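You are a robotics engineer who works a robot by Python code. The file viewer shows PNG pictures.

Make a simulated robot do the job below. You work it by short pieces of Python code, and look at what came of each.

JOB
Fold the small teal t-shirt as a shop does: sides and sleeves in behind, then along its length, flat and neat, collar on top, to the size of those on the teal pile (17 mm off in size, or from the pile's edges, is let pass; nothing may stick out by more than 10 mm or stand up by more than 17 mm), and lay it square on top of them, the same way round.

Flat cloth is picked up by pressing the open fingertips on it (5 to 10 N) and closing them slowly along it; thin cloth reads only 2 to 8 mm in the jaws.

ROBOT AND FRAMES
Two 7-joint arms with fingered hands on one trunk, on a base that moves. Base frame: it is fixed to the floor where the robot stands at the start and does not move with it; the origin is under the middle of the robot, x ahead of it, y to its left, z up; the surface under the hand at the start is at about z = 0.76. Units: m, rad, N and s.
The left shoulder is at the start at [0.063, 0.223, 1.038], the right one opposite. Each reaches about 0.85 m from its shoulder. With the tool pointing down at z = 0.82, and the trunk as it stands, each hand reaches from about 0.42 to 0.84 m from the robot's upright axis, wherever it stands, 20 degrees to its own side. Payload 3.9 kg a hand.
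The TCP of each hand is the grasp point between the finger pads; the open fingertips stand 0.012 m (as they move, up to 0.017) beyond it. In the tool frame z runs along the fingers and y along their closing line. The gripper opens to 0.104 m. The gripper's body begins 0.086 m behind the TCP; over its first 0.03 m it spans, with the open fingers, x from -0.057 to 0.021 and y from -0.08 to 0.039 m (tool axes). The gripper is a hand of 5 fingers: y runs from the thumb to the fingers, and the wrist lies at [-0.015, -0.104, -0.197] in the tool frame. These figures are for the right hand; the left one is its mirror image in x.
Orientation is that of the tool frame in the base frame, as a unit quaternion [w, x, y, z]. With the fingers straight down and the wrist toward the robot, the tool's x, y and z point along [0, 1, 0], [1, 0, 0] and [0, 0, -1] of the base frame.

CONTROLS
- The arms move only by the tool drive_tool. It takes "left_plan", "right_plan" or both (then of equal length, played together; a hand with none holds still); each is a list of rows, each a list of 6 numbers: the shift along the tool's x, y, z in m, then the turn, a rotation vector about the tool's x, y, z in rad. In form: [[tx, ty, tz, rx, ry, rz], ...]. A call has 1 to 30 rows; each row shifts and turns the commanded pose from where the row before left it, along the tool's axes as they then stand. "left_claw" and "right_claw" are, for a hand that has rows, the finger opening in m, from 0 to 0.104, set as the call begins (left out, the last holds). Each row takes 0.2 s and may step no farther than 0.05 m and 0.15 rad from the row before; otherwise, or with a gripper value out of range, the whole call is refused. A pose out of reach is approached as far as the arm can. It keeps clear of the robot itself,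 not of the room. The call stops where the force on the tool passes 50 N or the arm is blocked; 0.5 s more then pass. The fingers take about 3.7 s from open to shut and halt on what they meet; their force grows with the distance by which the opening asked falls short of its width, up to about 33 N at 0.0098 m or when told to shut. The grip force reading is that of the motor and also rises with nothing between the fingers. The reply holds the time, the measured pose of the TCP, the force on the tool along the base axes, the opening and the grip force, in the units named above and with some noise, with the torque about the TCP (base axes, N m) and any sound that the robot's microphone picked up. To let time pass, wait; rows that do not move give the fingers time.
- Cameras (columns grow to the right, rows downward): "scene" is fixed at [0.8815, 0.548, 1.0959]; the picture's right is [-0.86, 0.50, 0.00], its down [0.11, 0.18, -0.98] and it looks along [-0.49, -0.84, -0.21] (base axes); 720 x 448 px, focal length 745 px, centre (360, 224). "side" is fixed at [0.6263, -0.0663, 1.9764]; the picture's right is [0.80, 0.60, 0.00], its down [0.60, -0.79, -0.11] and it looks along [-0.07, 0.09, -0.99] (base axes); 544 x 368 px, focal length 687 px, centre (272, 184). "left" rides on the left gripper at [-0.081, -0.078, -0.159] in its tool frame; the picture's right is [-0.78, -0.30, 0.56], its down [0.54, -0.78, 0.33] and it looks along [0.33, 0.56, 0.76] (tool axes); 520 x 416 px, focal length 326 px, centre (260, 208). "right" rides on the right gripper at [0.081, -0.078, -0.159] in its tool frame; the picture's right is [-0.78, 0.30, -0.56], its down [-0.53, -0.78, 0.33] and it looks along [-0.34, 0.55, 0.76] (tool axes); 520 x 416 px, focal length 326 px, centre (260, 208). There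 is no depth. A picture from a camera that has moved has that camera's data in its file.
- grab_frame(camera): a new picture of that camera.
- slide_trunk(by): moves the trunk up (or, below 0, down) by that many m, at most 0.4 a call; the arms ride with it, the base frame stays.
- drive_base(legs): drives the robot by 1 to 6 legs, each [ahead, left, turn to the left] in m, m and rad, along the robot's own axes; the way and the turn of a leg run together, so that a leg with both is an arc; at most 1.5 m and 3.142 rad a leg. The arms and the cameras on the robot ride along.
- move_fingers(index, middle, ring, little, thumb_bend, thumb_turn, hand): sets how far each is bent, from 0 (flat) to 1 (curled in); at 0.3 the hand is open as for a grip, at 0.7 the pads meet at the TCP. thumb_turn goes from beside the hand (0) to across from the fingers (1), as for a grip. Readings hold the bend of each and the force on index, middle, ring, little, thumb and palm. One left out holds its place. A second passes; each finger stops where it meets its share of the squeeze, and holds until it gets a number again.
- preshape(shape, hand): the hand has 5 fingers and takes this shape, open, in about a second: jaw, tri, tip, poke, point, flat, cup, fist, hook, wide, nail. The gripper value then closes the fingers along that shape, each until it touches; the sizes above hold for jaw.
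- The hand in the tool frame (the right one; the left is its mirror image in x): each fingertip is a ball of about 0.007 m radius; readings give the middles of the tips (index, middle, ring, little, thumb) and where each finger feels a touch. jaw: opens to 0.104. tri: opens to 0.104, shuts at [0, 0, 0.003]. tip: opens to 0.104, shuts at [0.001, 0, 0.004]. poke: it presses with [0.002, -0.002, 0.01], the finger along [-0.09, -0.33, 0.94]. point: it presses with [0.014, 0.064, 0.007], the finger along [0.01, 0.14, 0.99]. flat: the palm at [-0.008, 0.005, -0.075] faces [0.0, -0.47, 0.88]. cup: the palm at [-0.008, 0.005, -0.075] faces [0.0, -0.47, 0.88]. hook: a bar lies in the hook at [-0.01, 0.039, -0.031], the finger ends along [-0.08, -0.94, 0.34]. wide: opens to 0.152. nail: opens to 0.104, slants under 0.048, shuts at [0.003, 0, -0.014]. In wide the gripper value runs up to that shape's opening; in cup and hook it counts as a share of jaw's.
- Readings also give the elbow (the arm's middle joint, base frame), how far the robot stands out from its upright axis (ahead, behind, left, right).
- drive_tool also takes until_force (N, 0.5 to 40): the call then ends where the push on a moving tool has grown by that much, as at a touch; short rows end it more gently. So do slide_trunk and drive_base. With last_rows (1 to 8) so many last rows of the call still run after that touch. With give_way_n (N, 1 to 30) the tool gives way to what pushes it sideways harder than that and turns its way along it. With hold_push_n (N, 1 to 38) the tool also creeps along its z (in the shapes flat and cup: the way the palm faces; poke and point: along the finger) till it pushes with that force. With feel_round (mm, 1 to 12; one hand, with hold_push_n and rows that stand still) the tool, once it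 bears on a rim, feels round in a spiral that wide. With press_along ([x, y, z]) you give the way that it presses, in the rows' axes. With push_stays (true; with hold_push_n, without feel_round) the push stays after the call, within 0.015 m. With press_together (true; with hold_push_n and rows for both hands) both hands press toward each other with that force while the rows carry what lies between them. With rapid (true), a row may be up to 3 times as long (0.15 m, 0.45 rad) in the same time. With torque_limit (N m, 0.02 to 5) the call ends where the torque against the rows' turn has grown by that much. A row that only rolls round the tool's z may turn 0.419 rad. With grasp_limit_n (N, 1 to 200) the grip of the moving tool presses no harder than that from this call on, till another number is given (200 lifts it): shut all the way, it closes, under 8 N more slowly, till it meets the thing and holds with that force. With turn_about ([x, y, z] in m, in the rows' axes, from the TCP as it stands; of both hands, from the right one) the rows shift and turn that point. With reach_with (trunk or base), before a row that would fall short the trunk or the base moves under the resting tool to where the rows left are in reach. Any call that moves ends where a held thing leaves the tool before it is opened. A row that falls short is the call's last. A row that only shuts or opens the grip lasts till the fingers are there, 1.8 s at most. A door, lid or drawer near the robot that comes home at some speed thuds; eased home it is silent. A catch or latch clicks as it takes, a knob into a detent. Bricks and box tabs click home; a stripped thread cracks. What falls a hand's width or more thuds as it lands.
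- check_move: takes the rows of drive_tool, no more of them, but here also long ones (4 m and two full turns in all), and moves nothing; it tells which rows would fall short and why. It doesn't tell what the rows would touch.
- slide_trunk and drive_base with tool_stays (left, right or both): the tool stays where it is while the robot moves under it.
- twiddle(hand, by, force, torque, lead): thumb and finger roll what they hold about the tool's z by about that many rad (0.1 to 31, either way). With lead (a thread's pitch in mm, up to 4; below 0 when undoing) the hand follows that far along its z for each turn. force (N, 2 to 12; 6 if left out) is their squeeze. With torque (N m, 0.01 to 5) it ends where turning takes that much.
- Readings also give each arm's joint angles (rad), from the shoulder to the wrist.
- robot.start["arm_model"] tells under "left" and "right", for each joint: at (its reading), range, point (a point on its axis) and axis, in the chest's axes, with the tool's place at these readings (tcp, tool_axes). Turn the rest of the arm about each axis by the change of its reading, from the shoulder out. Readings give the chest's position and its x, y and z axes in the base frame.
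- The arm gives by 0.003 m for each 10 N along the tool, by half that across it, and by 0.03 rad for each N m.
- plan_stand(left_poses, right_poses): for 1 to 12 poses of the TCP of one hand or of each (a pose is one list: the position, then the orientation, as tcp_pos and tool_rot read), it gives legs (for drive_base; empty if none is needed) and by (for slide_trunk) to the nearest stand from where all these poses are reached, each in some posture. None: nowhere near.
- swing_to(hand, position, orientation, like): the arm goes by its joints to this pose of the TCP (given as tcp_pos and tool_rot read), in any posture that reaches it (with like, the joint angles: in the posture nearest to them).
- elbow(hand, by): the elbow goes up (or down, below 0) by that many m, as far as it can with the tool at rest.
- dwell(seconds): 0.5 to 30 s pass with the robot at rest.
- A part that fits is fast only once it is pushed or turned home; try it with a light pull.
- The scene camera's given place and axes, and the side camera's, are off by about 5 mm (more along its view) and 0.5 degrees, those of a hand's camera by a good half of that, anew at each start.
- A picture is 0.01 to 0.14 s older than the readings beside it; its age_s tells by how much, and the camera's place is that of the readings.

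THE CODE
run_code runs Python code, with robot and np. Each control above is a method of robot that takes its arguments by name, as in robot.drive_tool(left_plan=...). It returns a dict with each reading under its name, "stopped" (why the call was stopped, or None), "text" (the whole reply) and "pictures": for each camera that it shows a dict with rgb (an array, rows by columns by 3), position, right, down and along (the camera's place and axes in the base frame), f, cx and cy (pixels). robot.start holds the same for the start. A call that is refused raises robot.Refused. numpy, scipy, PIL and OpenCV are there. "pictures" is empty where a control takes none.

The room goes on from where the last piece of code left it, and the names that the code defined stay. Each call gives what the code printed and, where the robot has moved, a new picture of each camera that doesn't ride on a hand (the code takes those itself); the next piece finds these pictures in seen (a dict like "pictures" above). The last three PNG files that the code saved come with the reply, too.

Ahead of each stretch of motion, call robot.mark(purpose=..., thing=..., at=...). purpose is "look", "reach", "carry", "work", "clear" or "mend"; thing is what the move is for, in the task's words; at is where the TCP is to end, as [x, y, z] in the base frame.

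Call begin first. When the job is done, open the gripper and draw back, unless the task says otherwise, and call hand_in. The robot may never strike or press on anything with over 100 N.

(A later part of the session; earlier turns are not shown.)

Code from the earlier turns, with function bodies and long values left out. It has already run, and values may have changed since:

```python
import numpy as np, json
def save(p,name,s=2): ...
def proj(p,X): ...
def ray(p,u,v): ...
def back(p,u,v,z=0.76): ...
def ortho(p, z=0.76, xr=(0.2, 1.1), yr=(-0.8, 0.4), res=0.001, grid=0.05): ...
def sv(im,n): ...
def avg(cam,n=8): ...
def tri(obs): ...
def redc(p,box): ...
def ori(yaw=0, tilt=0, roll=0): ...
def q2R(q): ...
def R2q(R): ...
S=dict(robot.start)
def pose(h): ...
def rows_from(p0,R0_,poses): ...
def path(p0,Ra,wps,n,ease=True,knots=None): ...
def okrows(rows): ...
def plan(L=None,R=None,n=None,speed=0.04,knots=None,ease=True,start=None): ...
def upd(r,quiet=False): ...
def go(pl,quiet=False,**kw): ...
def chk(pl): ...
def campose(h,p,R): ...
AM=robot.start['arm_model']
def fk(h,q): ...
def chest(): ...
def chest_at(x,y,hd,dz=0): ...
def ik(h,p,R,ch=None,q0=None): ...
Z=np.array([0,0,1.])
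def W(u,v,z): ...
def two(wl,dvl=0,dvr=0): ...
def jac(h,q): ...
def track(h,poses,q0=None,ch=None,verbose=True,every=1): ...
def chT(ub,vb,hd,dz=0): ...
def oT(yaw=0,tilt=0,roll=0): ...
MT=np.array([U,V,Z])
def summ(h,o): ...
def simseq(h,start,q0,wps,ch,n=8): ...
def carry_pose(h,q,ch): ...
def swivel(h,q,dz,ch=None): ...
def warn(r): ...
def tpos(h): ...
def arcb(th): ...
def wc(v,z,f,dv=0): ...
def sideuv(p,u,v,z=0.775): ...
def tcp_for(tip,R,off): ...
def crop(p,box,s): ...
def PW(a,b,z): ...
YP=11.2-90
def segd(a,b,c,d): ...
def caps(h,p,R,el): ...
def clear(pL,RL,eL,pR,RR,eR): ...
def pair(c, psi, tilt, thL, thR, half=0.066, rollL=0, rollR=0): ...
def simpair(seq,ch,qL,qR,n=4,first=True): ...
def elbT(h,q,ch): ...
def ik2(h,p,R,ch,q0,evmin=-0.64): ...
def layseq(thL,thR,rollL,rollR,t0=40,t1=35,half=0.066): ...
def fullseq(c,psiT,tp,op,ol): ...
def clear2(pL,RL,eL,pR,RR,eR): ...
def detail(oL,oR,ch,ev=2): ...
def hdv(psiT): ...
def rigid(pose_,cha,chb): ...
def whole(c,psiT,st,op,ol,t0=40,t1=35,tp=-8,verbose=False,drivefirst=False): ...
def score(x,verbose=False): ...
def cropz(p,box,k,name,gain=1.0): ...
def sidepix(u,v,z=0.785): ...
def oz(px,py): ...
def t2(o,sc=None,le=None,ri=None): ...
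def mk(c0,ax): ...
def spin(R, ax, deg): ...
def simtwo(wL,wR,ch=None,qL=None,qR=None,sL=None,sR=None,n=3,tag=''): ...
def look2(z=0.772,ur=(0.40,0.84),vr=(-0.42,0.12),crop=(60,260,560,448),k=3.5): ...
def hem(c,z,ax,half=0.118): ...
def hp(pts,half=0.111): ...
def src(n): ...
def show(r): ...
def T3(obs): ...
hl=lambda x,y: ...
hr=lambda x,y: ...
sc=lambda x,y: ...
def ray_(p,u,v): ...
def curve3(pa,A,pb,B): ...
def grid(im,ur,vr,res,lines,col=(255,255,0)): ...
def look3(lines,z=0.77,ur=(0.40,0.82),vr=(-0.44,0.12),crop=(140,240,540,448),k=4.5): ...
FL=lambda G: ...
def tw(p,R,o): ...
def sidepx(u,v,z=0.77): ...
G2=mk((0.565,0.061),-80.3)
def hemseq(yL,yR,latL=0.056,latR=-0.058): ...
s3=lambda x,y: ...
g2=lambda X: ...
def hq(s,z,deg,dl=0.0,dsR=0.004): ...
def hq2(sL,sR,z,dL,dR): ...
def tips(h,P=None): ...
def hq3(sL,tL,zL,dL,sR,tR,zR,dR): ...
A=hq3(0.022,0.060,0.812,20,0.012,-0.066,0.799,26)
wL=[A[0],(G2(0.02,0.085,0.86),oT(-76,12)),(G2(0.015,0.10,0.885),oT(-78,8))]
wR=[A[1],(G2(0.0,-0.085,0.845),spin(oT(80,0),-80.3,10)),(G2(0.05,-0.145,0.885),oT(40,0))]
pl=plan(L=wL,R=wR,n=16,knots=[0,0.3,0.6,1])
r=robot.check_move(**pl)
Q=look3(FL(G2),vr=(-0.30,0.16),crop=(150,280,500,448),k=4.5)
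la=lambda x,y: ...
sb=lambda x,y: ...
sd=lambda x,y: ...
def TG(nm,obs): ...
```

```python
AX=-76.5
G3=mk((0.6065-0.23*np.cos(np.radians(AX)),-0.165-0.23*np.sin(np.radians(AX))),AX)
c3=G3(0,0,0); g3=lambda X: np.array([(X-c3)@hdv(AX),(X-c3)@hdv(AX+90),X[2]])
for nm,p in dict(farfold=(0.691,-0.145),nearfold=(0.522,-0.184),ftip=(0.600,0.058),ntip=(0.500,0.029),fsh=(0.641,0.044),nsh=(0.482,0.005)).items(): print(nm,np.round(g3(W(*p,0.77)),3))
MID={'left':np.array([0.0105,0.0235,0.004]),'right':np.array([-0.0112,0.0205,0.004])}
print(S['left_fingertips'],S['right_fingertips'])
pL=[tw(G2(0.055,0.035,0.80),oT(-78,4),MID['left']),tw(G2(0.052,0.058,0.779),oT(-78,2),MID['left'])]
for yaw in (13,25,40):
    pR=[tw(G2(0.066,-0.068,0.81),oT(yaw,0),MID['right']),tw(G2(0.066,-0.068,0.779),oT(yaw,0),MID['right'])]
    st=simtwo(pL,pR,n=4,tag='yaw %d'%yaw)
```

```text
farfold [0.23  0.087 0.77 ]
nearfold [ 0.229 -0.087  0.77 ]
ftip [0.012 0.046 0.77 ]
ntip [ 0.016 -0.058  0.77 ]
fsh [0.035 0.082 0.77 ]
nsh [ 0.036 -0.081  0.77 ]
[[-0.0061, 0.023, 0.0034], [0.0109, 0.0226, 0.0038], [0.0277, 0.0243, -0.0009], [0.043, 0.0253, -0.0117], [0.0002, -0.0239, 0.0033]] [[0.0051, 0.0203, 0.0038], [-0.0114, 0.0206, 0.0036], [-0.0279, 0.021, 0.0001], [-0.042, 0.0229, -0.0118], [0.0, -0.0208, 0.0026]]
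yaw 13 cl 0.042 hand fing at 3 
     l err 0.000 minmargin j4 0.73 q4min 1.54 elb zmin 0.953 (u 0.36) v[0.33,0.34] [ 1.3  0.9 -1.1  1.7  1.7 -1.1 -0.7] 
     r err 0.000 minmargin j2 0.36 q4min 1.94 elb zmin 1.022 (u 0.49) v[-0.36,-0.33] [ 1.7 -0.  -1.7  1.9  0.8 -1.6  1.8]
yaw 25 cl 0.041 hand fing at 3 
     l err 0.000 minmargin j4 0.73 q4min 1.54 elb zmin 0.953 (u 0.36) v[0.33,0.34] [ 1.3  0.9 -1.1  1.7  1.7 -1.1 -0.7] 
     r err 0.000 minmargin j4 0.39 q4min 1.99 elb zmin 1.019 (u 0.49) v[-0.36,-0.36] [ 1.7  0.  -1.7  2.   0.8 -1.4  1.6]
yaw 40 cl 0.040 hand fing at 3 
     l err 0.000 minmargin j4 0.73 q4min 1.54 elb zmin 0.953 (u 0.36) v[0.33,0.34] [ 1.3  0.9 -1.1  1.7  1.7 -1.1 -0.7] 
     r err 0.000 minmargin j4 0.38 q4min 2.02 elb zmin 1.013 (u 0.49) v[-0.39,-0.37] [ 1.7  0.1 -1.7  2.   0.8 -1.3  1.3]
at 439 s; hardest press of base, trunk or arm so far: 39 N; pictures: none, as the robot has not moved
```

```python
import itertools,time
chN=chest(); ch_now=chT(0.107,-0.139,-0.35)
print(np.round(chN[0]-ch_now[0],4))
pR=[tw(G2(0.066,-0.068,0.81),oT(13,0),MID['right']),tw(G2(0.066,-0.068,0.779),oT(13,0),MID['right'])]
upL=(G3(0.06,0.07,0.86),oT(-72,0)); upR=(G3(0.07,-0.09,0.86),oT(0,0))
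st0=simtwo(pL+[upL],pR+[upR],n=3,tag='pats')
RG={h:np.array(AM[h]['range']) for h in ('left','right')}
def marg(h,o):
    q=np.array([x[0] for x in o]); m=np.minimum(q-RG[h][:,0],RG[h][:,1]-q).min(0); m[3]=min(m[3],q[:,3].min()-0.3); return m.min()
def pickseq(op,tp,half=0.066):
    C=G3(0.218,0,0.775); f=hdv(AX); psi=7+AX
    return [pair(C+0.05*Z,psi,tp,op[0],op[1],half,op[2],op[3]),pair(C,psi,tp,op[0],op[1],half,op[2],op[3]),pair(C-0.05*f+0.12*Z,psi,5,op[0],op[1],half,op[2],op[3]),pair(C-0.05*f+0.27*Z,psi,20,op[0],op[1],half,op[2],op[3])]
def evalpick(stand,op,tp,verbose=False):
    chb=chT(*stand); sL=rigid(st0['sL'],ch_now,chb); sR=rigid(st0['sR'],ch_now,chb); s=pickseq(op,tp)
    oL,eL,qL=simseq('left',sL,st0['qL'],[x[0] for x in s],chb,3); oR,eR,qR=simseq('right',sR,st0['qR'],[x[1] for x in s],chb,3)
    cl=min(clear(*carry_pose('left',a[0],chb),a[2][3],*carry_pose('right',b[0],chb),b[2][3]) for a,b in zip(oL,oR))
    err=max(x[1] for x in oL+oR); ez=min(x[2][3][2] for x in oL+oR)
    if verbose: print(stand,op,tp,'cl %.3f'%cl,'\n   ',summ('left',oL),np.round(oL[5][0],1),'\n   ',summ('right',oR),np.round(oR[5][0],1))
    return err,marg('left',oL),marg('right',oR),cl,ez
t=time.time(); res=[]
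for ub in (0.11,0.15,0.18):
  for vb in (-0.139,-0.07,0.0,0.06,0.12):
    for hd in (-15,-25,-35,-45):
        res.append(((ub,vb,hd),evalpick((ub,vb,hd),(18,22,8,15),-13)))
print(time.time()-t)
for s_,r_ in sorted(res,key=lambda x:(round(x[1][0],3),-min(x[1][1],x[1][2])))[:25]: print(s_,np.round(r_,3))
```

```text
[-0.0048  0.0003  0.002 ]
pats cl 0.042 hand fing at 2 
     l err 0.000 minmargin j4 0.73 q4min 1.57 elb zmin 0.953 (u 0.36) v[0.31,0.34] [ 1.5  0.8 -1.1  1.7  1.7 -1.2 -0.5] 
     r err 0.000 minmargin j6 0.18 q4min 1.94 elb zmin 1.022 (u 0.49) v[-0.35,-0.33] [ 1.8 -0.  -1.6  2.   1.  -1.8  1.9]
16.017226934432983
(0.11, 0.12, -45) [0.    0.649 0.17  0.012 0.971]
(0.15, 0.12, -45) [0.    0.666 0.09  0.012 0.969]
(0.11, 0.06, -45) [0.    0.651 0.082 0.012 0.973]
(0.11, 0.12, -35) [0.    0.635 0.06  0.012 0.972]
(0.18, 0.0, -25) [0.    0.639 0.055 0.012 0.961]
(0.15, 0.12, -15) [0.    0.27  0.047 0.012 0.984]
(0.15, 0.0, -15) [0.    0.607 0.044 0.012 0.966]
(0.15, 0.0, -35) [0.    0.611 0.04  0.012 0.968]
(0.11, -0.07, -15) [0.    0.559 0.036 0.012 0.967]
(0.18, 0.12, -25) [0.    0.623 0.035 0.012 0.969]
(0.11, 0.0, -25) [0.    0.598 0.034 0.012 0.967]
(0.15, 0.06, -25) [0.    0.635 0.033 0.012 0.966]
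(0.18, 0.12, -45) [0.    0.561 0.032 0.012 0.968]
(0.15, -0.07, -25) [0.    0.61  0.031 0.012 0.964]
(0.18, -0.07, -15) [0.    0.605 0.03  0.012 0.96 ]
(0.11, 0.0, -35) [0.    0.62  0.03  0.012 0.969]
(0.11, -0.07, -35) [0.    0.606 0.029 0.012 0.975]
(0.15, 0.06, -45) [0.    0.561 0.029 0.012 0.973]
(0.11, 0.06, -15) [0.    0.418 0.028 0.012 0.982]
(0.18, 0.06, -35) [0.    0.591 0.028 0.012 0.964]
(0.18, -0.07, -25) [0.    0.563 0.024 0.012 0.963]
(0.18, 0.0, -35) [0.    0.498 0.022 0.012 0.967]
(0.18, 0.06, -25) [0.    0.65  0.022 0.012 0.964]
(0.11, 0.06, -25) [0.    0.611 0.021 0.012 0.971]
(0.11, -0.07, -25) [0.    0.581 0.021 0.012 0.966]
at 439 s; hardest press of base, trunk or arm so far: 39 N; pictures: none, as the robot has not moved
```

```python
def pair2(c,psiT,tL,tR,op,half=0.066):
    a=pair(c,7+psiT,tL,op[0],op[1],half,op[2],op[3]); b=pair(c,7+psiT,tR,op[0],op[1],half,op[2],op[3]); return a[0],b[1]
def pickseq(op,tp,half=0.066):
    C=G3(0.218,0,0.775); f=hdv(AX)
    return [pair2(C+0.05*Z,AX,*tp,op,half),pair2(C,AX,*tp,op,half),pair2(C-0.05*f+0.12*Z,AX,8,8,op,half),pair2(C-0.05*f+0.27*Z,AX,22,22,op,half)]
def evalpick(stand,op,tp,verbose=False):
    chb=chT(*stand); sL=rigid(st0['sL'],ch_now,chb); sR=rigid(st0['sR'],ch_now,chb); s=pickseq(op,tp)
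    oL,eL,qL=simseq('left',sL,st0['qL'],[x[0] for x in s],chb,3); oR,eR,qR=simseq('right',sR,st0['qR'],[x[1] for x in s],chb,3)
    cs=[clear2(*carry_pose('left',a[0],chb),a[2][3],*carry_pose('right',b[0],chb),b[2][3]) for a,b in zip(oL,oR)]
    k=int(np.argmin([c[0] for c in cs])); cl=cs[k][0]
    err=max(x[1] for x in oL+oR); ez=min(x[2][3][2] for x in oL+oR)
    if verbose: print(stand,op,tp,'cl %.3f %s %s'%cs[k],k,'\n   ',summ('left',oL),np.round(oL[5][0],1),'\n   ',summ('right',oR),np.round(oR[5][0],1),np.round(oR[-1][0],1))
    return err,marg('left',oL),marg('right',oR),cl,ez
for stand in [(0.107,-0.139,0),(0.15,0.0,-30),(0.15,0.06,-40),(0.12,0.10,-45),(0.15,0.0,-30,0.06),(0.15,0.06,-40,0.06)]:
    for op in [(18,22,8,15),(10,28,8,15),(20,20,12,12)]:
        evalpick(stand,op,(-12,-8),True)
```

```text
(0.107, -0.139, 0) (18, 22, 8, 15) (-12, -8) cl 0.019 cam cam 4 
    l err 0.000 minmargin j6 0.43 q4min 1.00 elb zmin 0.973 (u 0.49) v[0.12,0.26] [ 1.5  0.2 -1.3  1.   1.7 -1.4 -0.8] 
    r err 0.000 minmargin j6 0.02 q4min 1.80 elb zmin 0.994 (u 0.48) v[-0.44,-0.31] [ 1.6  0.3 -1.7  2.1  1.  -1.9  2.8] [ 2.6 -0.1 -1.8  1.8  1.7 -2.   2.6]
(0.107, -0.139, 0) (10, 28, 8, 15) (-12, -8) cl 0.019 cam cam 4 
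    l err 0.000 minmargin j6 0.55 q4min 1.07 elb zmin 0.970 (u 0.49) v[0.13,0.27] [ 1.5  0.2 -1.3  1.1  1.6 -1.4 -0.7] 
    r err 0.000 minmargin j6 0.02 q4min 1.88 elb zmin 0.972 (u 0.48) v[-0.45,-0.32] [ 1.5  0.3 -1.6  2.1  0.9 -1.9  2.6] [ 2.6 -0.1 -1.7  1.9  1.6 -2.   2.6]
(0.107, -0.139, 0) (20, 20, 12, 12) (-12, -8) cl 0.022 cam cam 2 
    l err 0.000 minmargin j6 0.33 q4min 0.88 elb zmin 0.976 (u 0.49) v[0.10,0.26] [ 1.5  0.1 -1.3  0.9  1.7 -1.5 -0.9] 
    r err 0.000 minmargin j6 0.01 q4min 1.74 elb zmin 0.998 (u 0.49) v[-0.44,-0.30] [ 1.6  0.3 -1.7  2.   1.  -1.9  2.8] [ 2.6 -0.1 -1.8  1.7  1.7 -2.   2.6]
(0.15, 0.0, -30) (18, 22, 8, 15) (-12, -8) cl 0.019 cam cam 3 
    l err 0.000 minmargin j6 0.65 q4min 1.59 elb zmin 0.963 (u 0.63) v[0.21,0.31] [ 1.4  0.7 -1.3  1.6  1.6 -1.3 -0.3] 
    r err 0.000 minmargin j6 0.01 q4min 1.99 elb zmin 0.977 (u 0.34) v[-0.43,-0.32] [ 1.6  0.2 -1.6  2.   0.8 -1.7  2.3] [ 2.4 -0.1 -1.5  2.   1.3 -2.   2.4]
(0.15, 0.0, -30) (10, 28, 8, 15) (-12, -8) cl 0.019 cam cam 3 
    l err 0.000 minmargin j4 0.59 q4min 1.64 elb zmin 0.964 (u 0.63) v[0.22,0.33] [ 1.4  0.7 -1.3  1.6  1.5 -1.2 -0.1] 
    r err 0.000 minmargin j6 0.04 q4min 2.02 elb zmin 0.978 (u 0.33) v[-0.44,-0.34] [ 1.6  0.3 -1.6  2.1  0.8 -1.7  2.2] [ 2.3 -0.  -1.5  2.1  1.2 -2.   2.3]
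(0.15, 0.0, -30) (20, 20, 12, 12) (-12, -8) cl 0.022 cam cam 2 
    l err 0.000 minmargin j6 0.61 q4min 1.52 elb zmin 0.961 (u 0.63) v[0.20,0.30] [ 1.4  0.7 -1.3  1.5  1.7 -1.3 -0.3] 
    r err 0.000 minmargin j6 0.02 q4min 1.93 elb zmin 0.981 (u 0.35) v[-0.42,-0.30] [ 1.6  0.2 -1.6  2.   0.9 -1.8  2.3] [ 2.5 -0.1 -1.5  1.9  1.4 -2.   2.4]
(0.15, 0.06, -40) (18, 22, 8, 15) (-12, -8) cl 0.019 cam cam 2 
    l err 0.000 minmargin j4 0.61 q4min 1.62 elb zmin 0.967 (u 0.66) v[0.22,0.33] [ 1.4  0.8 -1.3  1.6  1.6 -1.2 -0.2] 
    r err 0.000 minmargin j6 0.01 q4min 1.93 elb zmin 0.980 (u 0.27) v[-0.39,-0.31] [ 1.6  0.2 -1.6  1.9  0.8 -1.6  2.1] [ 2.2 -0.  -1.4  2.   1.1 -2.   2.2]
(0.15, 0.06, -40) (10, 28, 8, 15) (-12, -8) cl 0.019 cam cam 2 
    l err 0.000 minmargin j4 0.53 q4min 1.67 elb zmin 0.968 (u 0.66) v[0.22,0.34] [ 1.4  0.8 -1.3  1.7  1.5 -1.2  0. ] 
    r err 0.000 minmargin j6 0.04 q4min 1.94 elb zmin 0.980 (u 0.26) v[-0.40,-0.33] [ 1.6  0.2 -1.6  1.9  0.8 -1.5  2. ] [ 2.1  0.  -1.3  2.1  1.  -2.   2. ]
(0.15, 0.06, -40) (20, 20, 12, 12) (-12, -8) cl 0.022 cam cam 3 
    l err 0.000 minmargin j6 0.65 q4min 1.55 elb zmin 0.965 (u 0.66) v[0.21,0.32] [ 1.4  0.8 -1.2  1.6  1.6 -1.3 -0.2] 
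    r err 0.000 minmargin j6 0.02 q4min 1.89 elb zmin 0.985 (u 0.28) v[-0.39,-0.30] [ 1.6  0.2 -1.6  1.9  0.9 -1.6  2.1] [ 2.3 -0.1 -1.4  1.9  1.1 -2.   2.2]
(0.12, 0.1, -45) (18, 22, 8, 15) (-12, -8) cl 0.019 cam cam 2 
    l err 0.000 minmargin j6 0.67 q4min 1.48 elb zmin 0.970 (u 0.64) v[0.21,0.33] [ 1.4  0.8 -1.2  1.5  1.6 -1.2 -0.2] 
    r err 0.000 minmargin j6 0.11 q4min 1.72 elb zmin 0.982 (u 0.22) v[-0.35,-0.29] [ 1.6  0.1 -1.6  1.7  0.8 -1.4  1.9] [ 2.1 -0.  -1.4  1.9  0.9 -1.9  1.9]
(0.12, 0.1, -45) (10, 28, 8, 15) (-12, -8) cl 0.019 cam cam 4 
    l err 0.000 minmargin j4 0.64 q4min 1.53 elb zmin 0.971 (u 0.64) v[0.22,0.34] [ 1.4  0.8 -1.3  1.5  1.5 -1.2 -0.1] 
    r err 0.000 minmargin j6 0.19 q4min 1.73 elb zmin 0.982 (u 0.21) v[-0.36,-0.31] [ 1.6  0.2 -1.6  1.7  0.9 -1.4  1.8] [ 2.1  0.  -1.3  1.9  0.9 -1.8  1.9]
(0.12, 0.1, -45) (20, 20, 12, 12) (-12, -8) cl 0.022 cam cam 4 
    l err 0.000 minmargin j6 0.64 q4min 1.40 elb zmin 0.968 (u 0.64) v[0.21,0.32] [ 1.4  0.8 -1.2  1.4  1.7 -1.3 -0.3] 
    r err 0.000 minmargin j6 0.06 q4min 1.69 elb zmin 0.988 (u 0.23) v[-0.34,-0.28] [ 1.6  0.1 -1.6  1.7  0.9 -1.5  1.9] [ 2.1 -0.1 -1.4  1.8  0.9 -2.   1.9]
(0.15, 0.0, -30, 0.06) (18, 22, 8, 15) (-12, -8) cl 0.019 cam cam 5 
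    l err 0.000 minmargin j4 0.65 q4min 1.54 elb zmin 0.998 (u 0.62) v[0.21,0.33] [ 1.3  0.7 -1.3  1.5  1.5 -1.2 -0.3] 
    r err 0.000 minmargin j6 0.02 q4min 1.98 elb zmin 1.009 (u 0.34) v[-0.43,-0.31] [ 1.5  0.2 -1.7  2.   0.7 -1.6  2.3] [ 2.3 -0.1 -1.6  2.1  1.2 -2.   2.5]
(0.15, 0.0, -30, 0.06) (10, 28, 8, 15) (-12, -8) cl 0.019 cam cam 2 
    l err 0.000 minmargin j4 0.56 q4min 1.59 elb zmin 0.999 (u 0.62) v[0.22,0.34] [ 1.3  0.7 -1.3  1.6  1.5 -1.1 -0.1] 
    r err 0.000 minmargin j6 0.02 q4min 2.00 elb zmin 1.010 (u 0.33) v[-0.44,-0.33] [ 1.5  0.3 -1.7  2.   0.7 -1.6  2.2] [ 2.3 -0.1 -1.6  2.1  1.1 -1.9  2.4]
(0.15, 0.0, -30, 0.06) (20, 20, 12, 12) (-12, -8) cl 0.022 cam cam 2 
    l err 0.000 minmargin j6 0.71 q4min 1.47 elb zmin 0.996 (u 0.62) v[0.20,0.32] [ 1.3  0.7 -1.3  1.5  1.6 -1.2 -0.4] 
    r err 0.000 minmargin j6 0.03 q4min 1.95 elb zmin 1.012 (u 0.34) v[-0.42,-0.30] [ 1.5  0.2 -1.7  1.9  0.8 -1.7  2.3] [ 2.3 -0.2 -1.6  2.   1.3 -2.   2.5]
(0.15, 0.06, -40, 0.06) (18, 22, 8, 15) (-12, -8) cl 0.019 cam cam 5 
    l err 0.000 minmargin j4 0.59 q4min 1.57 elb zmin 1.003 (u 0.65) v[0.22,0.34] [ 1.3  0.8 -1.3  1.6  1.5 -1.1 -0.2] 
    r err 0.000 minmargin j6 0.03 q4min 1.87 elb zmin 1.012 (u 0.27) v[-0.39,-0.31] [ 1.5  0.2 -1.7  1.9  0.7 -1.5  2.1] [ 2.1 -0.1 -1.5  2.1  1.  -1.9  2.3]
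(0.15, 0.06, -40, 0.06) (10, 28, 8, 15) (-12, -8) cl 0.019 cam cam 4 
    l err 0.000 minmargin j4 0.50 q4min 1.62 elb zmin 1.004 (u 0.65) v[0.22,0.36] [ 1.3  0.8 -1.3  1.6  1.4 -1.1 -0. ] 
    r err 0.000 minmargin j6 0.04 q4min 1.88 elb zmin 1.012 (u 0.26) v[-0.40,-0.34] [ 1.5  0.2 -1.7  1.9  0.7 -1.4  2. ] [ 2.  -0.  -1.5  2.1  0.9 -1.9  2.1]
(0.15, 0.06, -40, 0.06) (20, 20, 12, 12) (-12, -8) cl 0.022 cam cam 4 
    l err 0.000 minmargin j4 0.67 q4min 1.50 elb zmin 1.000 (u 0.65) v[0.21,0.33] [ 1.3  0.8 -1.3  1.5  1.6 -1.2 -0.3] 
    r err 0.000 minmargin j6 0.03 q4min 1.84 elb zmin 1.016 (u 0.28) v[-0.38,-0.30] [ 1.5  0.2 -1.7  1.8  0.7 -1.5  2.1] [ 2.2 -0.1 -1.5  2.   1.1 -2.   2.3]
at 439 s; hardest press of base, trunk or arm so far: 39 N; pictures: none, as the robot has not moved
```

```python
pL=[tw(G2(0.050,0.036,0.812),oT(-78,3,-8),MID['left']),tw(G2(0.049,0.042,0.795),oT(-78,2,-10),MID['left']),tw(G2(0.048,0.056,0.786),oT(-78,2,-10),MID['left'])]
pR=[tw(G2(0.062,-0.072,0.825),oT(18,0,6),MID['right']),tw(G2(0.064,-0.068,0.80),oT(13,0,8),MID['right']),tw(G2(0.064,-0.069,0.786),oT(13,0,8),MID['right'])]
simtwo(pL,pR,n=3)
print(np.round(tips('left',pL[-1]),3)); print(np.round(tips('right',pR[-1]),3))
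pl=plan(L=pL,R=pR,n=13,knots=[0,0.55,0.78,1])
r=robot.check_move(**pl); print(r['text'][:100])
assert 'every row' in r['text']
robot.mark(purpose='work',thing='hem corners of the teal t-shirt, pressed flat',at=pL[-1][0].tolist())
r=go(pl)
if r['stopped'] is None and max(S['left_wrist_force'][2],S['right_wrist_force'][2])<8:
    z=[[0]*6]*7
    r=go(dict(left_plan=z,right_plan=z),hold_push_n=5)
    print(np.round(tips('left'),4)); print(np.round(tips('right'),4)); print(S['left_finger forces'],S['right_finger forces'])
Q=look3(FL(G3),vr=(-0.30,0.16),crop=(150,280,500,448),k=4.5)
```

```text
cl 0.060 hand fing at 2 
     l err 0.000 minmargin j6 0.71 q4min 1.52 elb zmin 0.954 (u 0.38) v[0.32,0.33] [ 1.3  0.9 -1.1  1.5  1.9 -1.3 -0.8] 
     r err 0.000 minmargin j4 0.40 q4min 2.01 elb zmin 1.008 (u 0.49) v[-0.36,-0.36] [ 1.7  0.  -1.7  2.   0.8 -1.5  1.8]
[[0.048 0.04  0.79 ]
 [0.047 0.056 0.786]
 [0.048 0.074 0.788]
 [0.048 0.091 0.796]
 [0.001 0.044 0.787]]
[[ 0.048 -0.07   0.788]
 [ 0.064 -0.069  0.786]
 [ 0.081 -0.068  0.788]
 [ 0.096 -0.065  0.797]
 [ 0.056 -0.111  0.789]]
every row is in reach
left fingertips at the last pose, as now bent (base frame): [[0.605, 0.095, 0.
t 441.6 stopped None
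L T[0.6133 0.0445 0.7913] F[-0.5  0.6 -0.3] gap 0.0318 grip 0.0 elbowT [0.38 0.32 0.96]
R T[ 0.4843 -0.0081  0.7905] F[0.4 0.1 0.5] gap 0.0266 grip 0.0 elbowT [ 0.49 -0.36  1.01]
t 443.6 stopped None
L T[0.6116 0.0432 0.7799] F[0.2 0.4 2.3] gap 0.0336 grip 0.0 elbowT [0.38 0.32 0.95]
R T[ 0.4843 -0.0075  0.7827] F[0.4 0.1 1.9] gap 0.0266 grip 0.0 elbowT [ 0.49 -0.36  1.  ]
[[0.0488 0.0374 0.7784]
 [0.0473 0.0541 0.776 ]
 [0.0485 0.0715 0.7768]
 [0.0485 0.0884 0.7848]
 [0.0017 0.0415 0.7758]]
[[ 0.0471 -0.0712  0.7796]
 [ 0.0634 -0.0699  0.7775]
 [ 0.0802 -0.0685  0.7787]
 [ 0.0957 -0.0656  0.7885]
 [ 0.0548 -0.1119  0.7802]]
[0.0, 0.1, 0.1, 0.0, 0.0, 0.1] [0.0, 0.0, 0.1, 0.0, 0.0, 0.0]
at 444 s; hardest press of base, trunk or arm so far: 39 N; pictures: scene, side, a.png, h.png, o1.png
```

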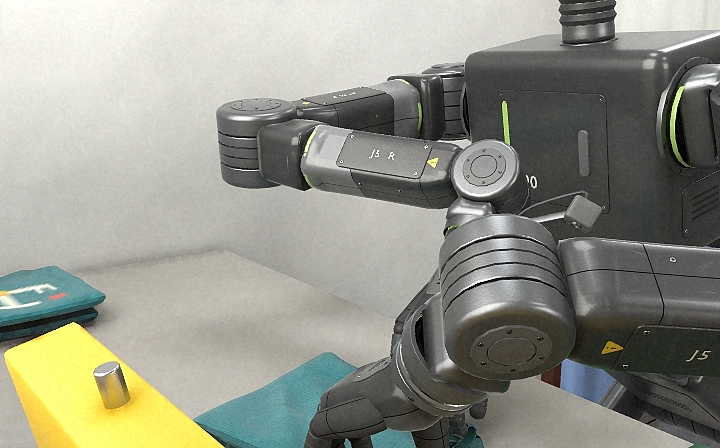

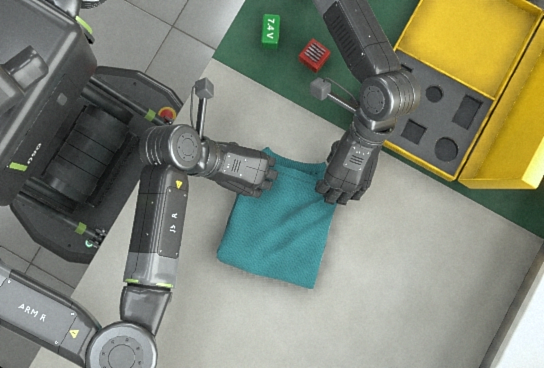

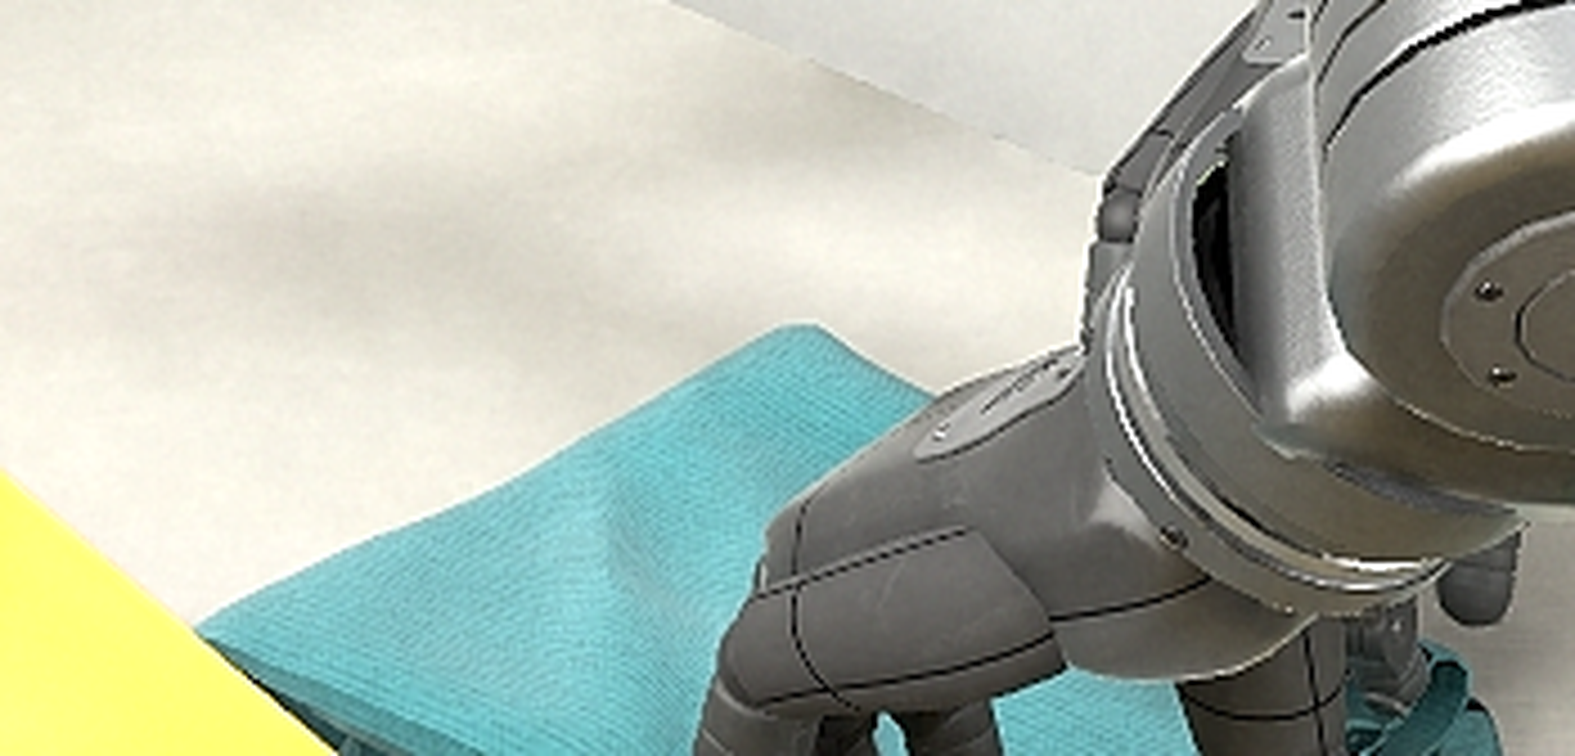

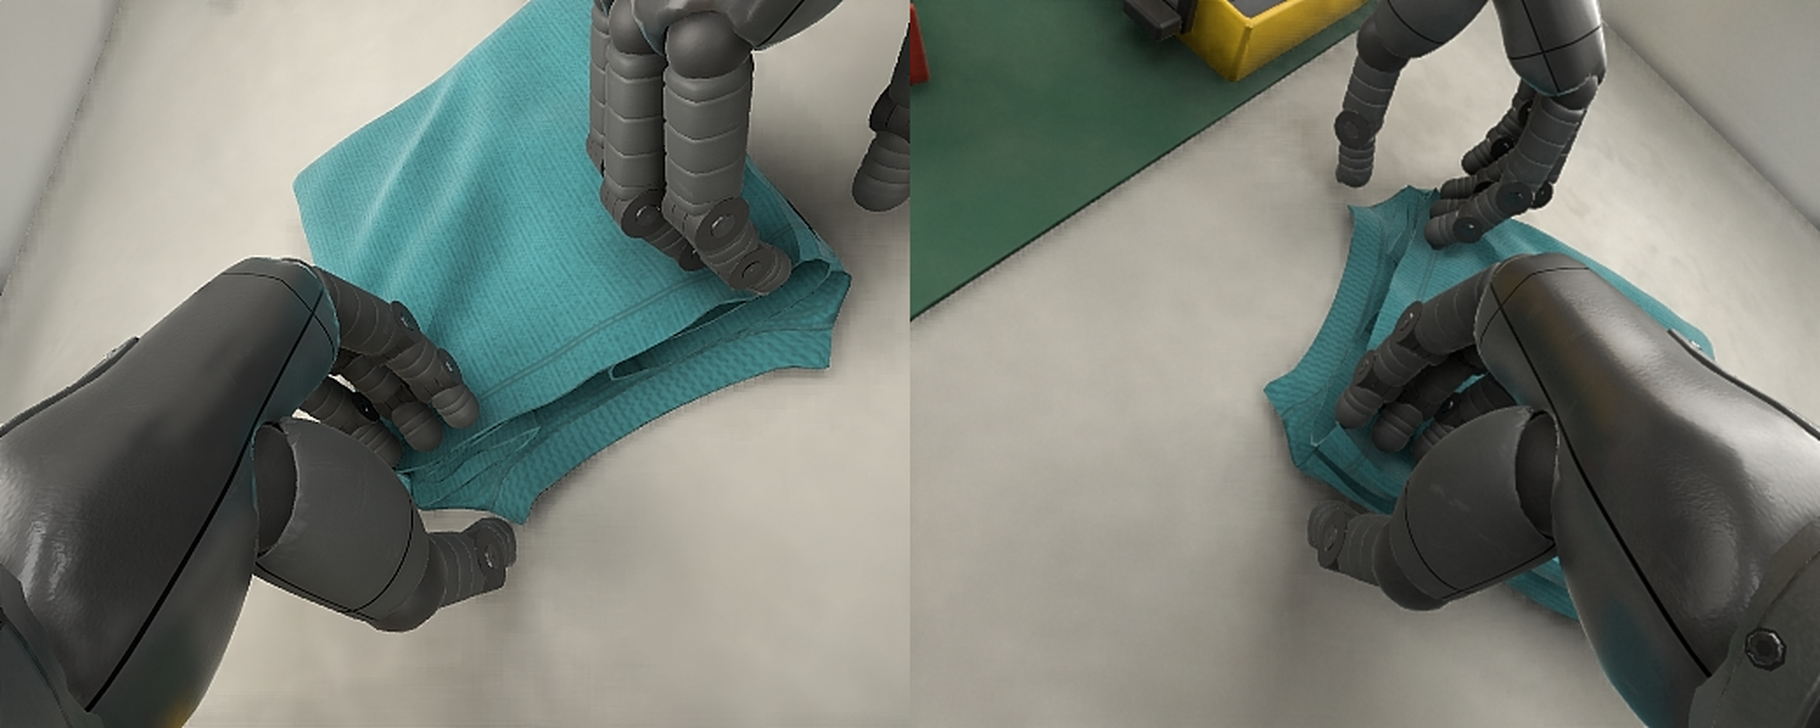

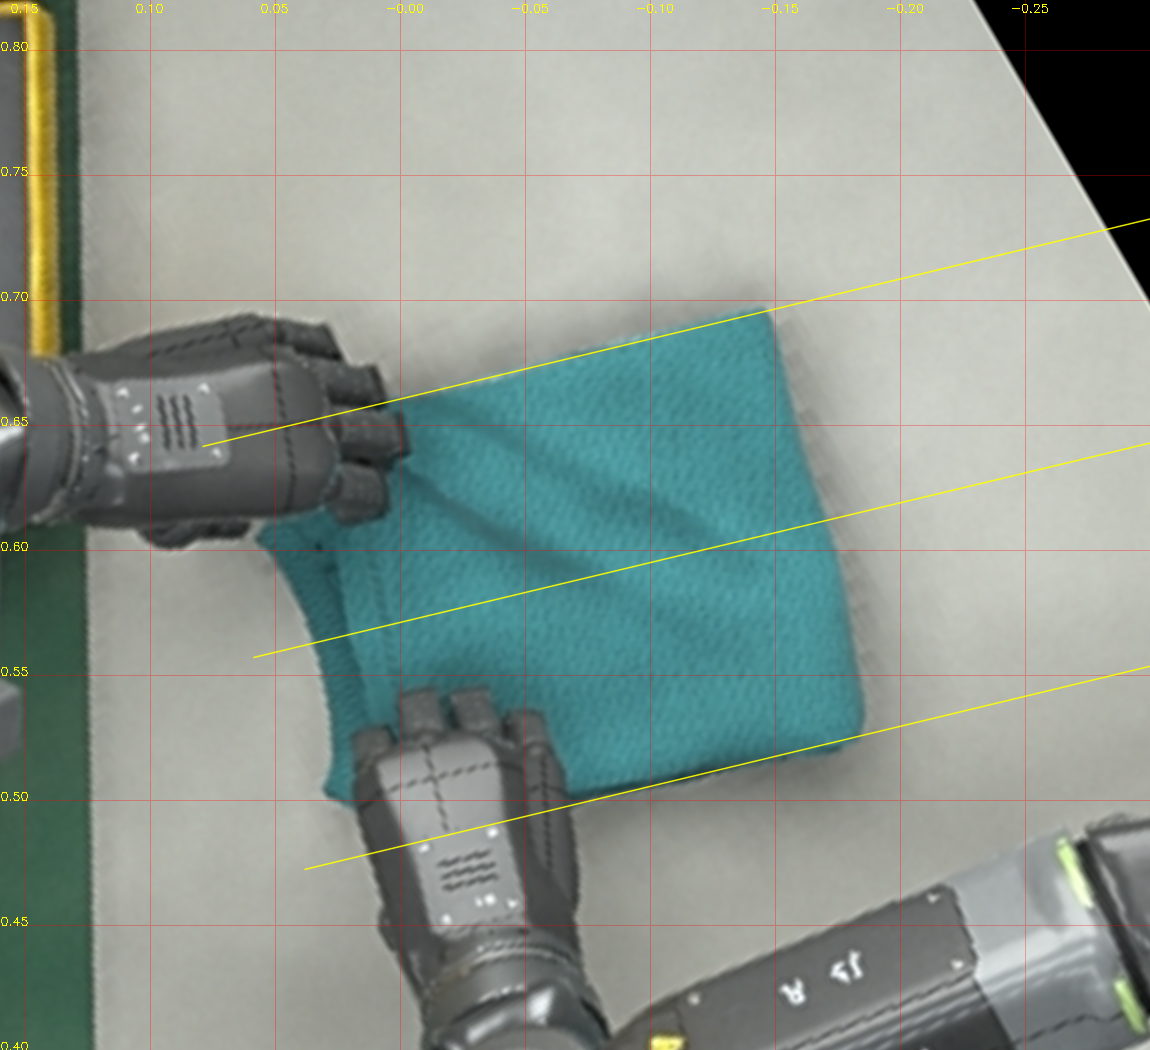

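```python
def pickseq(op,tp,half=0.066):
    C=G3(0.217,0,0.775); f=hdv(AX)
    return [pair2(C+0.05*Z,AX,*tp,op,half),pair2(C,AX,*tp,op,half),pair2(C-0.05*f+0.12*Z,AX,15,15,op,half),pair2(C-0.05*f+0.27*Z,AX,35,35,op,half)]
upL=(G3(0.06,0.065,0.83),oT(-79,0,-10)); upR=(G3(0.075,-0.085,0.83),oT(5,0,8))
for op in [(10,10,13,13),(6,16,13,14),(4,20,12,15),(4,26,12,15)]:
    s=pickseq(op,(-6,-6))
    print(op); simtwo([upL]+[x[0] for x in s],[upR]+[x[1] for x in s],n=4)
    L=[upL]+[x[0] for x in s]; R=[upR]+[x[1] for x in s]
    def dens(h,w,k=4):
        out=[];pp=pose(h)
        for x in w:
            ps=path(*pp,[x],k,ease=False); out+=ps; pp=ps[-1]
        return rows_from(*pose(h),out)
    r=robot.check_move(left_plan=dens('left',L),right_plan=dens('right',R)); print('   ',r['text'].split('left fingertips')[0][:600])
```

```text
(10, 10, 13, 13)
 cl 0.005 cam cam at 12 
     l err 0.000 minmargin j6 0.56 q4min 0.97 elb zmin 0.954 (u 0.39) v[0.13,0.31] [ 1.6  0.5 -0.8  1.2  2.2 -1.4 -0.8] 
     r err 0.020 minmargin j7 0.01 q4min 1.59 elb zmin 1.003 (u 0.49) v[-0.41,-0.22] [ 2.8 -0.4 -2.   1.6  1.9 -2.   2.6]
    right hand would fall short: row 14, 15, 18, 19, 20 (row 14: joint 6, 7 at its end (1 is at the shoulder); short by 0.011 m and 0.035 rad; no clear posture reaches the last pose from here; it does with the base 0.071 m ahead and 0.071 to the left; it does with the tool turned by [0.209, 0.157, 0.052] rad about the base axes; with reach_with the robot looks for a place from which the rows are in reach)

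(6, 16, 13, 14)
 cl 0.017 cam cam at 9 
     l err 0.000 minmargin j6 0.60 q4min 1.02 elb zmin 0.954 (u 0.39) v[0.14,0.31] [ 1.5  0.5 -0.8  1.3  2.2 -1.3 -0.7] 
     r err 0.000 minmargin j7 0.02 q4min 1.70 elb zmin 1.004 (u 0.49) v[-0.42,-0.24] [ 2.8 -0.3 -2.   1.7  1.8 -1.9  2.6]
    right hand would fall short: row 19, 20 (row 19: the arm would meet the robot's body; short by 0.009 m and 0.017 rad; no clear posture reaches the last pose from here; it does with the base 0.071 m ahead and 0.071 to the left; it does with the tool turned by [0.175, 0.175, 0.052] rad about the base axes; with reach_with the robot looks for a place from which the rows are in reach)

(4, 20, 12, 15)
 cl 0.020 cam cam at 8 
     l err 0.000 minmargin j6 0.63 q4min 1.07 elb zmin 0.954 (u 0.39) v[0.15,0.31] [ 1.5  0.5 -0.8  1.3  2.2 -1.3 -0.7] 
     r err 0.000 minmargin j6 0.02 q4min 1.77 elb zmin 0.998 (u 0.48) v[-0.43,-0.26] [ 2.7 -0.3 -1.9  1.8  1.7 -2.   2.6]
    every row is in reach

(4, 26, 12, 15)
 cl 0.027 cam cam at 8 
     l err 0.000 minmargin j6 0.63 q4min 1.07 elb zmin 0.954 (u 0.39) v[0.15,0.31] [ 1.5  0.5 -0.8  1.3  2.2 -1.3 -0.7] 
     r err 0.000 minmargin j6 0.02 q4min 1.86 elb zmin 0.990 (u 0.48) v[-0.44,-0.27] [ 2.7 -0.2 -1.9  1.9  1.6 -2.   2.6]
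    every row is in reach
at 444 s; hardest press of base, trunk or arm so far: 39 N; pictures: scene, side
```

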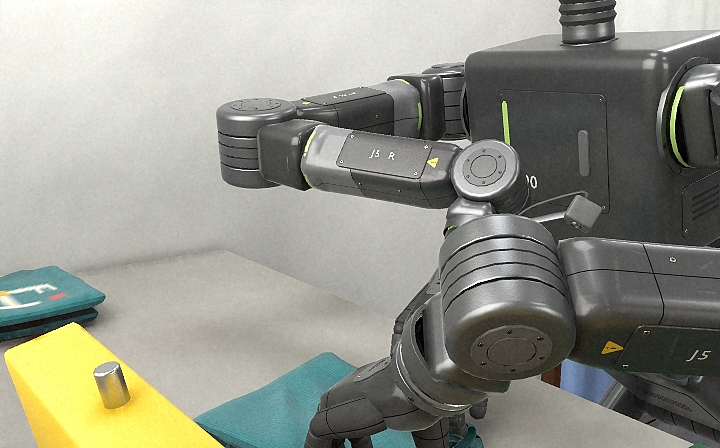

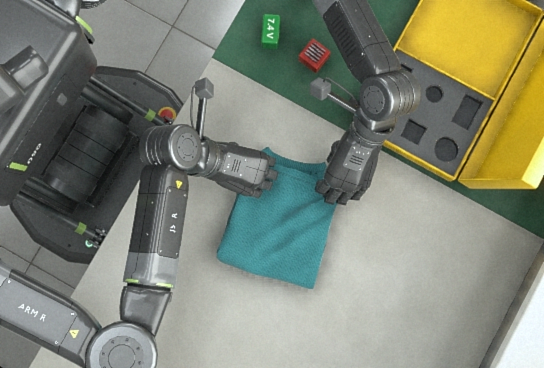

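```python
OP=(6,18,12,14); f=hdv(AX); C=G3(0.217,0,0.775)
PAX=YP-7
def liftseq(op=OP,top=(0.68,-0.135,1.055),psi=-47):
    return [pair2(C-0.04*f+0.10*Z,AX,10,10,op),pair2(C-0.055*f+0.20*Z+0.01*hdv(0),AX+7,24,24,op),pair2(W(*top),psi,38,38,op)]
s=pickseq(OP,(-6,-6))[:2]+liftseq()
stA=simtwo([upL]+[x[0] for x in s],[upR]+[x[1] for x in s],n=4,tag='pick+lift')
def lays(op,ts=(42,40,36,32)):
    return [pair2(PW(0,b,z),PAX,t,t,op) for (b,z),t in zip([(-0.09,1.05),(-0.09,0.985),(0.0,0.93),(0.095,0.825)],ts)]
def evallay(stand,op,verbose=True,**kw):
    chb=chT(*stand); sL=rigid(stA['sL'],ch_now,chb); sR=rigid(stA['sR'],ch_now,chb); s=lays(op,**kw)
    oL,eL,qL=simseq('left',sL,stA['qL'],[x[0] for x in s],chb,3); oR,eR,qR=simseq('right',sR,stA['qR'],[x[1] for x in s],chb,3)
    cs=[clear2(*carry_pose('left',a[0],chb),a[2][3],*carry_pose('right',b[0],chb),b[2][3]) for a,b in zip(oL,oR)]
    k=int(np.argmin([c[0] for c in cs]))
    if verbose: print(stand,op,'after drive',np.round(MT@(sL[0]+sR[0])/2,2),'cl %.3f %s %s'%cs[k],k,'\n   ',summ('left',oL),np.round(oL[5][0],1),np.round(oL[-1][0],1),'\n   ',summ('right',oR),np.round(oR[5][0],1),np.round(oR[-1][0],1))
for stand in [(0.187,-0.226,-41),(0.17,-0.24,-41),(0.16,-0.26,-38),(0.15,-0.25,-45),(0.18,-0.26,-33)]:
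    for op in [OP,(3,18,4,18)]:
        evallay(stand,op)
```

```text
pick+lift cl 0.017 cam cam at 7 
     l err 0.000 minmargin j6 0.61 q4min 1.05 elb zmin 0.954 (u 0.39) v[0.15,0.31] [ 1.6  0.6 -0.9  1.5  1.8 -0.8 -0.3] 
     r err 0.000 minmargin j6 0.01 q4min 1.87 elb zmin 1.005 (u 0.49) v[-0.43,-0.30] [ 2.6  0.2 -2.   2.1  1.  -1.7  2.3]
(0.187, -0.226, -41) (6, 18, 12, 14) after drive [ 0.62 -0.6   1.06] cl 0.057 cam cam 11 
    l err 0.000 minmargin j4 0.31 q4min 0.34 elb zmin 0.899 (u 0.68) v[-0.28,-0.07] [ 1.6  0.2 -0.8  0.4  2.  -1.  -1. ] [ 1.1  0.8 -0.8  1.3  2.  -0.9 -0.9] 
    r err 0.000 minmargin j2 0.15 q4min 1.60 elb zmin 1.103 (u 0.38) v[-0.64,-0.56] [ 2.3  0.1 -2.2  1.6  0.7 -1.4  2.2] [ 2.  -0.3 -2.1  1.6  0.8 -1.7  2.5]
(0.187, -0.226, -41) (3, 18, 4, 18) after drive [ 0.62 -0.6   1.06] cl 0.038 cam cam 11 
    l err 0.000 minmargin j2 0.71 q4min 0.81 elb zmin 0.908 (u 0.68) v[-0.24,-0.04] [ 1.6  0.3 -0.9  0.8  1.8 -0.7 -0.7] [ 1.1  0.8 -0.9  1.5  1.9 -0.7 -0.7] 
    r err 0.000 minmargin j2 0.19 q4min 1.64 elb zmin 1.100 (u 0.38) v[-0.65,-0.57] [ 2.3  0.2 -2.2  1.7  0.6 -1.3  2.3] [ 2.  -0.2 -2.1  1.7  0.7 -1.7  2.6]
(0.17, -0.24, -41) (6, 18, 12, 14) after drive [ 0.61 -0.61  1.06] cl 0.057 cam cam 11 
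    l err 0.001 minmargin j4 0.09 q4min 0.13 elb zmin 0.901 (u 0.66) v[-0.31,-0.09] [ 1.7  0.2 -0.8  0.3  2.  -1.1 -1.1] [ 1.1  0.8 -0.7  1.2  2.1 -1.  -0.9] 
    r err 0.000 minmargin j2 0.09 q4min 1.53 elb zmin 1.099 (u 0.37) v[-0.65,-0.56] [ 2.3  0.1 -2.2  1.6  0.7 -1.4  2.2] [ 2.  -0.3 -2.1  1.5  0.8 -1.7  2.5]
(0.17, -0.24, -41) (3, 18, 4, 18) after drive [ 0.61 -0.61  1.06] cl 0.038 cam cam 11 
    l err 0.000 minmargin j4 0.73 q4min 0.76 elb zmin 0.907 (u 0.66) v[-0.25,-0.05] [ 1.6  0.3 -0.9  0.8  1.8 -0.8 -0.8] [ 1.1  0.9 -0.8  1.4  1.9 -0.7 -0.8] 
    r err 0.000 minmargin j2 0.13 q4min 1.58 elb zmin 1.096 (u 0.37) v[-0.66,-0.57] [ 2.3  0.1 -2.2  1.6  0.7 -1.3  2.3] [ 2.  -0.3 -2.1  1.6  0.7 -1.7  2.5]
(0.16, -0.26, -38) (6, 18, 12, 14) after drive [ 0.62 -0.61  1.06] cl 0.056 cam cam 2 
    l err 0.010 minmargin j4 0.21 q4min 0.25 elb zmin 0.902 (u 0.64) v[-0.30,-0.10] [ 1.7  0.1 -0.8  0.2  2.  -1.1 -1.1] [ 1.1  0.7 -0.8  1.1  2.1 -1.  -1. ] 
    r err 0.000 minmargin j2 0.08 q4min 1.52 elb zmin 1.098 (u 0.38) v[-0.66,-0.57] [ 2.3  0.1 -2.2  1.6  0.7 -1.4  2.2] [ 2.  -0.3 -2.1  1.5  0.8 -1.7  2.5]
(0.16, -0.26, -38) (3, 18, 4, 18) after drive [ 0.62 -0.61  1.06] cl 0.038 cam cam 11 
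    l err 0.000 minmargin j4 0.65 q4min 0.69 elb zmin 0.904 (u 0.64) v[-0.26,-0.07] [ 1.6  0.3 -0.8  0.7  1.9 -0.8 -0.9] [ 1.1  0.8 -0.8  1.4  1.9 -0.8 -0.9] 
    r err 0.000 minmargin j2 0.12 q4min 1.57 elb zmin 1.096 (u 0.38) v[-0.67,-0.58] [ 2.3  0.1 -2.2  1.6  0.7 -1.4  2.3] [ 2.  -0.3 -2.1  1.6  0.8 -1.7  2.6]
(0.15, -0.25, -45) (6, 18, 12, 14) after drive [ 0.56 -0.65  1.06] cl 0.057 cam cam 11 
    l err 0.000 minmargin j4 0.29 q4min 0.33 elb zmin 0.907 (u 0.65) v[-0.30,-0.09] [ 1.6  0.3 -0.8  0.4  2.  -1.1 -1.1] [ 1.1  0.9 -0.7  1.2  2.1 -1.  -1. ] 
    r err 0.000 minmargin j2 0.03 q4min 1.36 elb zmin 1.053 (u 0.34) v[-0.64,-0.57] [ 2.2 -0.1 -2.1  1.4  0.7 -1.3  2.2] [ 1.8 -0.4 -2.   1.4  0.6 -1.7  2.3]
(0.15, -0.25, -45) (3, 18, 4, 18) after drive [ 0.56 -0.65  1.06] cl 0.038 cam cam 11 
    l err 0.000 minmargin j4 0.78 q4min 0.81 elb zmin 0.913 (u 0.65) v[-0.26,-0.06] [ 1.5  0.5 -0.8  0.9  1.9 -0.8 -0.8] [ 1.   1.  -0.7  1.4  2.  -0.7 -0.9] 
    r err 0.000 minmargin j2 0.00 q4min 1.41 elb zmin 1.087 (u 0.34) v[-0.65,-0.56] [ 2.2 -0.  -2.1  1.4  0.7 -1.3  2.2] [ 2.  -0.4 -2.1  1.4  0.7 -1.6  2.5]
(0.18, -0.26, -33) (6, 18, 12, 14) after drive [ 0.66 -0.57  1.06] cl 0.054 cam cam 2 
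    l err 0.013 minmargin j4 0.20 q4min 0.24 elb zmin 0.898 (u 0.65) v[-0.29,-0.09] [ 1.7  0.  -0.8  0.2  2.  -1.1 -1.1] [ 1.2  0.6 -0.8  1.1  2.  -1.  -1. ] 
    r err 0.000 minmargin j2 0.20 q4min 1.69 elb zmin 1.106 (u 0.42) v[-0.68,-0.58] [ 2.3  0.2 -2.2  1.8  0.7 -1.5  2.3] [ 2.  -0.2 -2.2  1.7  0.8 -1.8  2.6]
(0.18, -0.26, -33) (3, 18, 4, 18) after drive [ 0.66 -0.57  1.06] cl 0.038 cam cam 11 
    l err 0.000 minmargin j2 0.55 q4min 0.64 elb zmin 0.899 (u 0.65) v[-0.26,-0.06] [ 1.6  0.2 -0.9  0.7  1.9 -0.8 -0.9] [ 1.1  0.7 -0.9  1.4  1.9 -0.8 -0.8] 
    r err 0.000 minmargin j2 0.23 q4min 1.74 elb zmin 1.103 (u 0.41) v[-0.69,-0.59] [ 2.3  0.3 -2.2  1.8  0.7 -1.5  2.3] [ 2.  -0.2 -2.2  1.7  0.8 -1.8  2.6]
at 444 s; hardest press of base, trunk or arm so far: 39 N; pictures: none, as the robot has not moved
```

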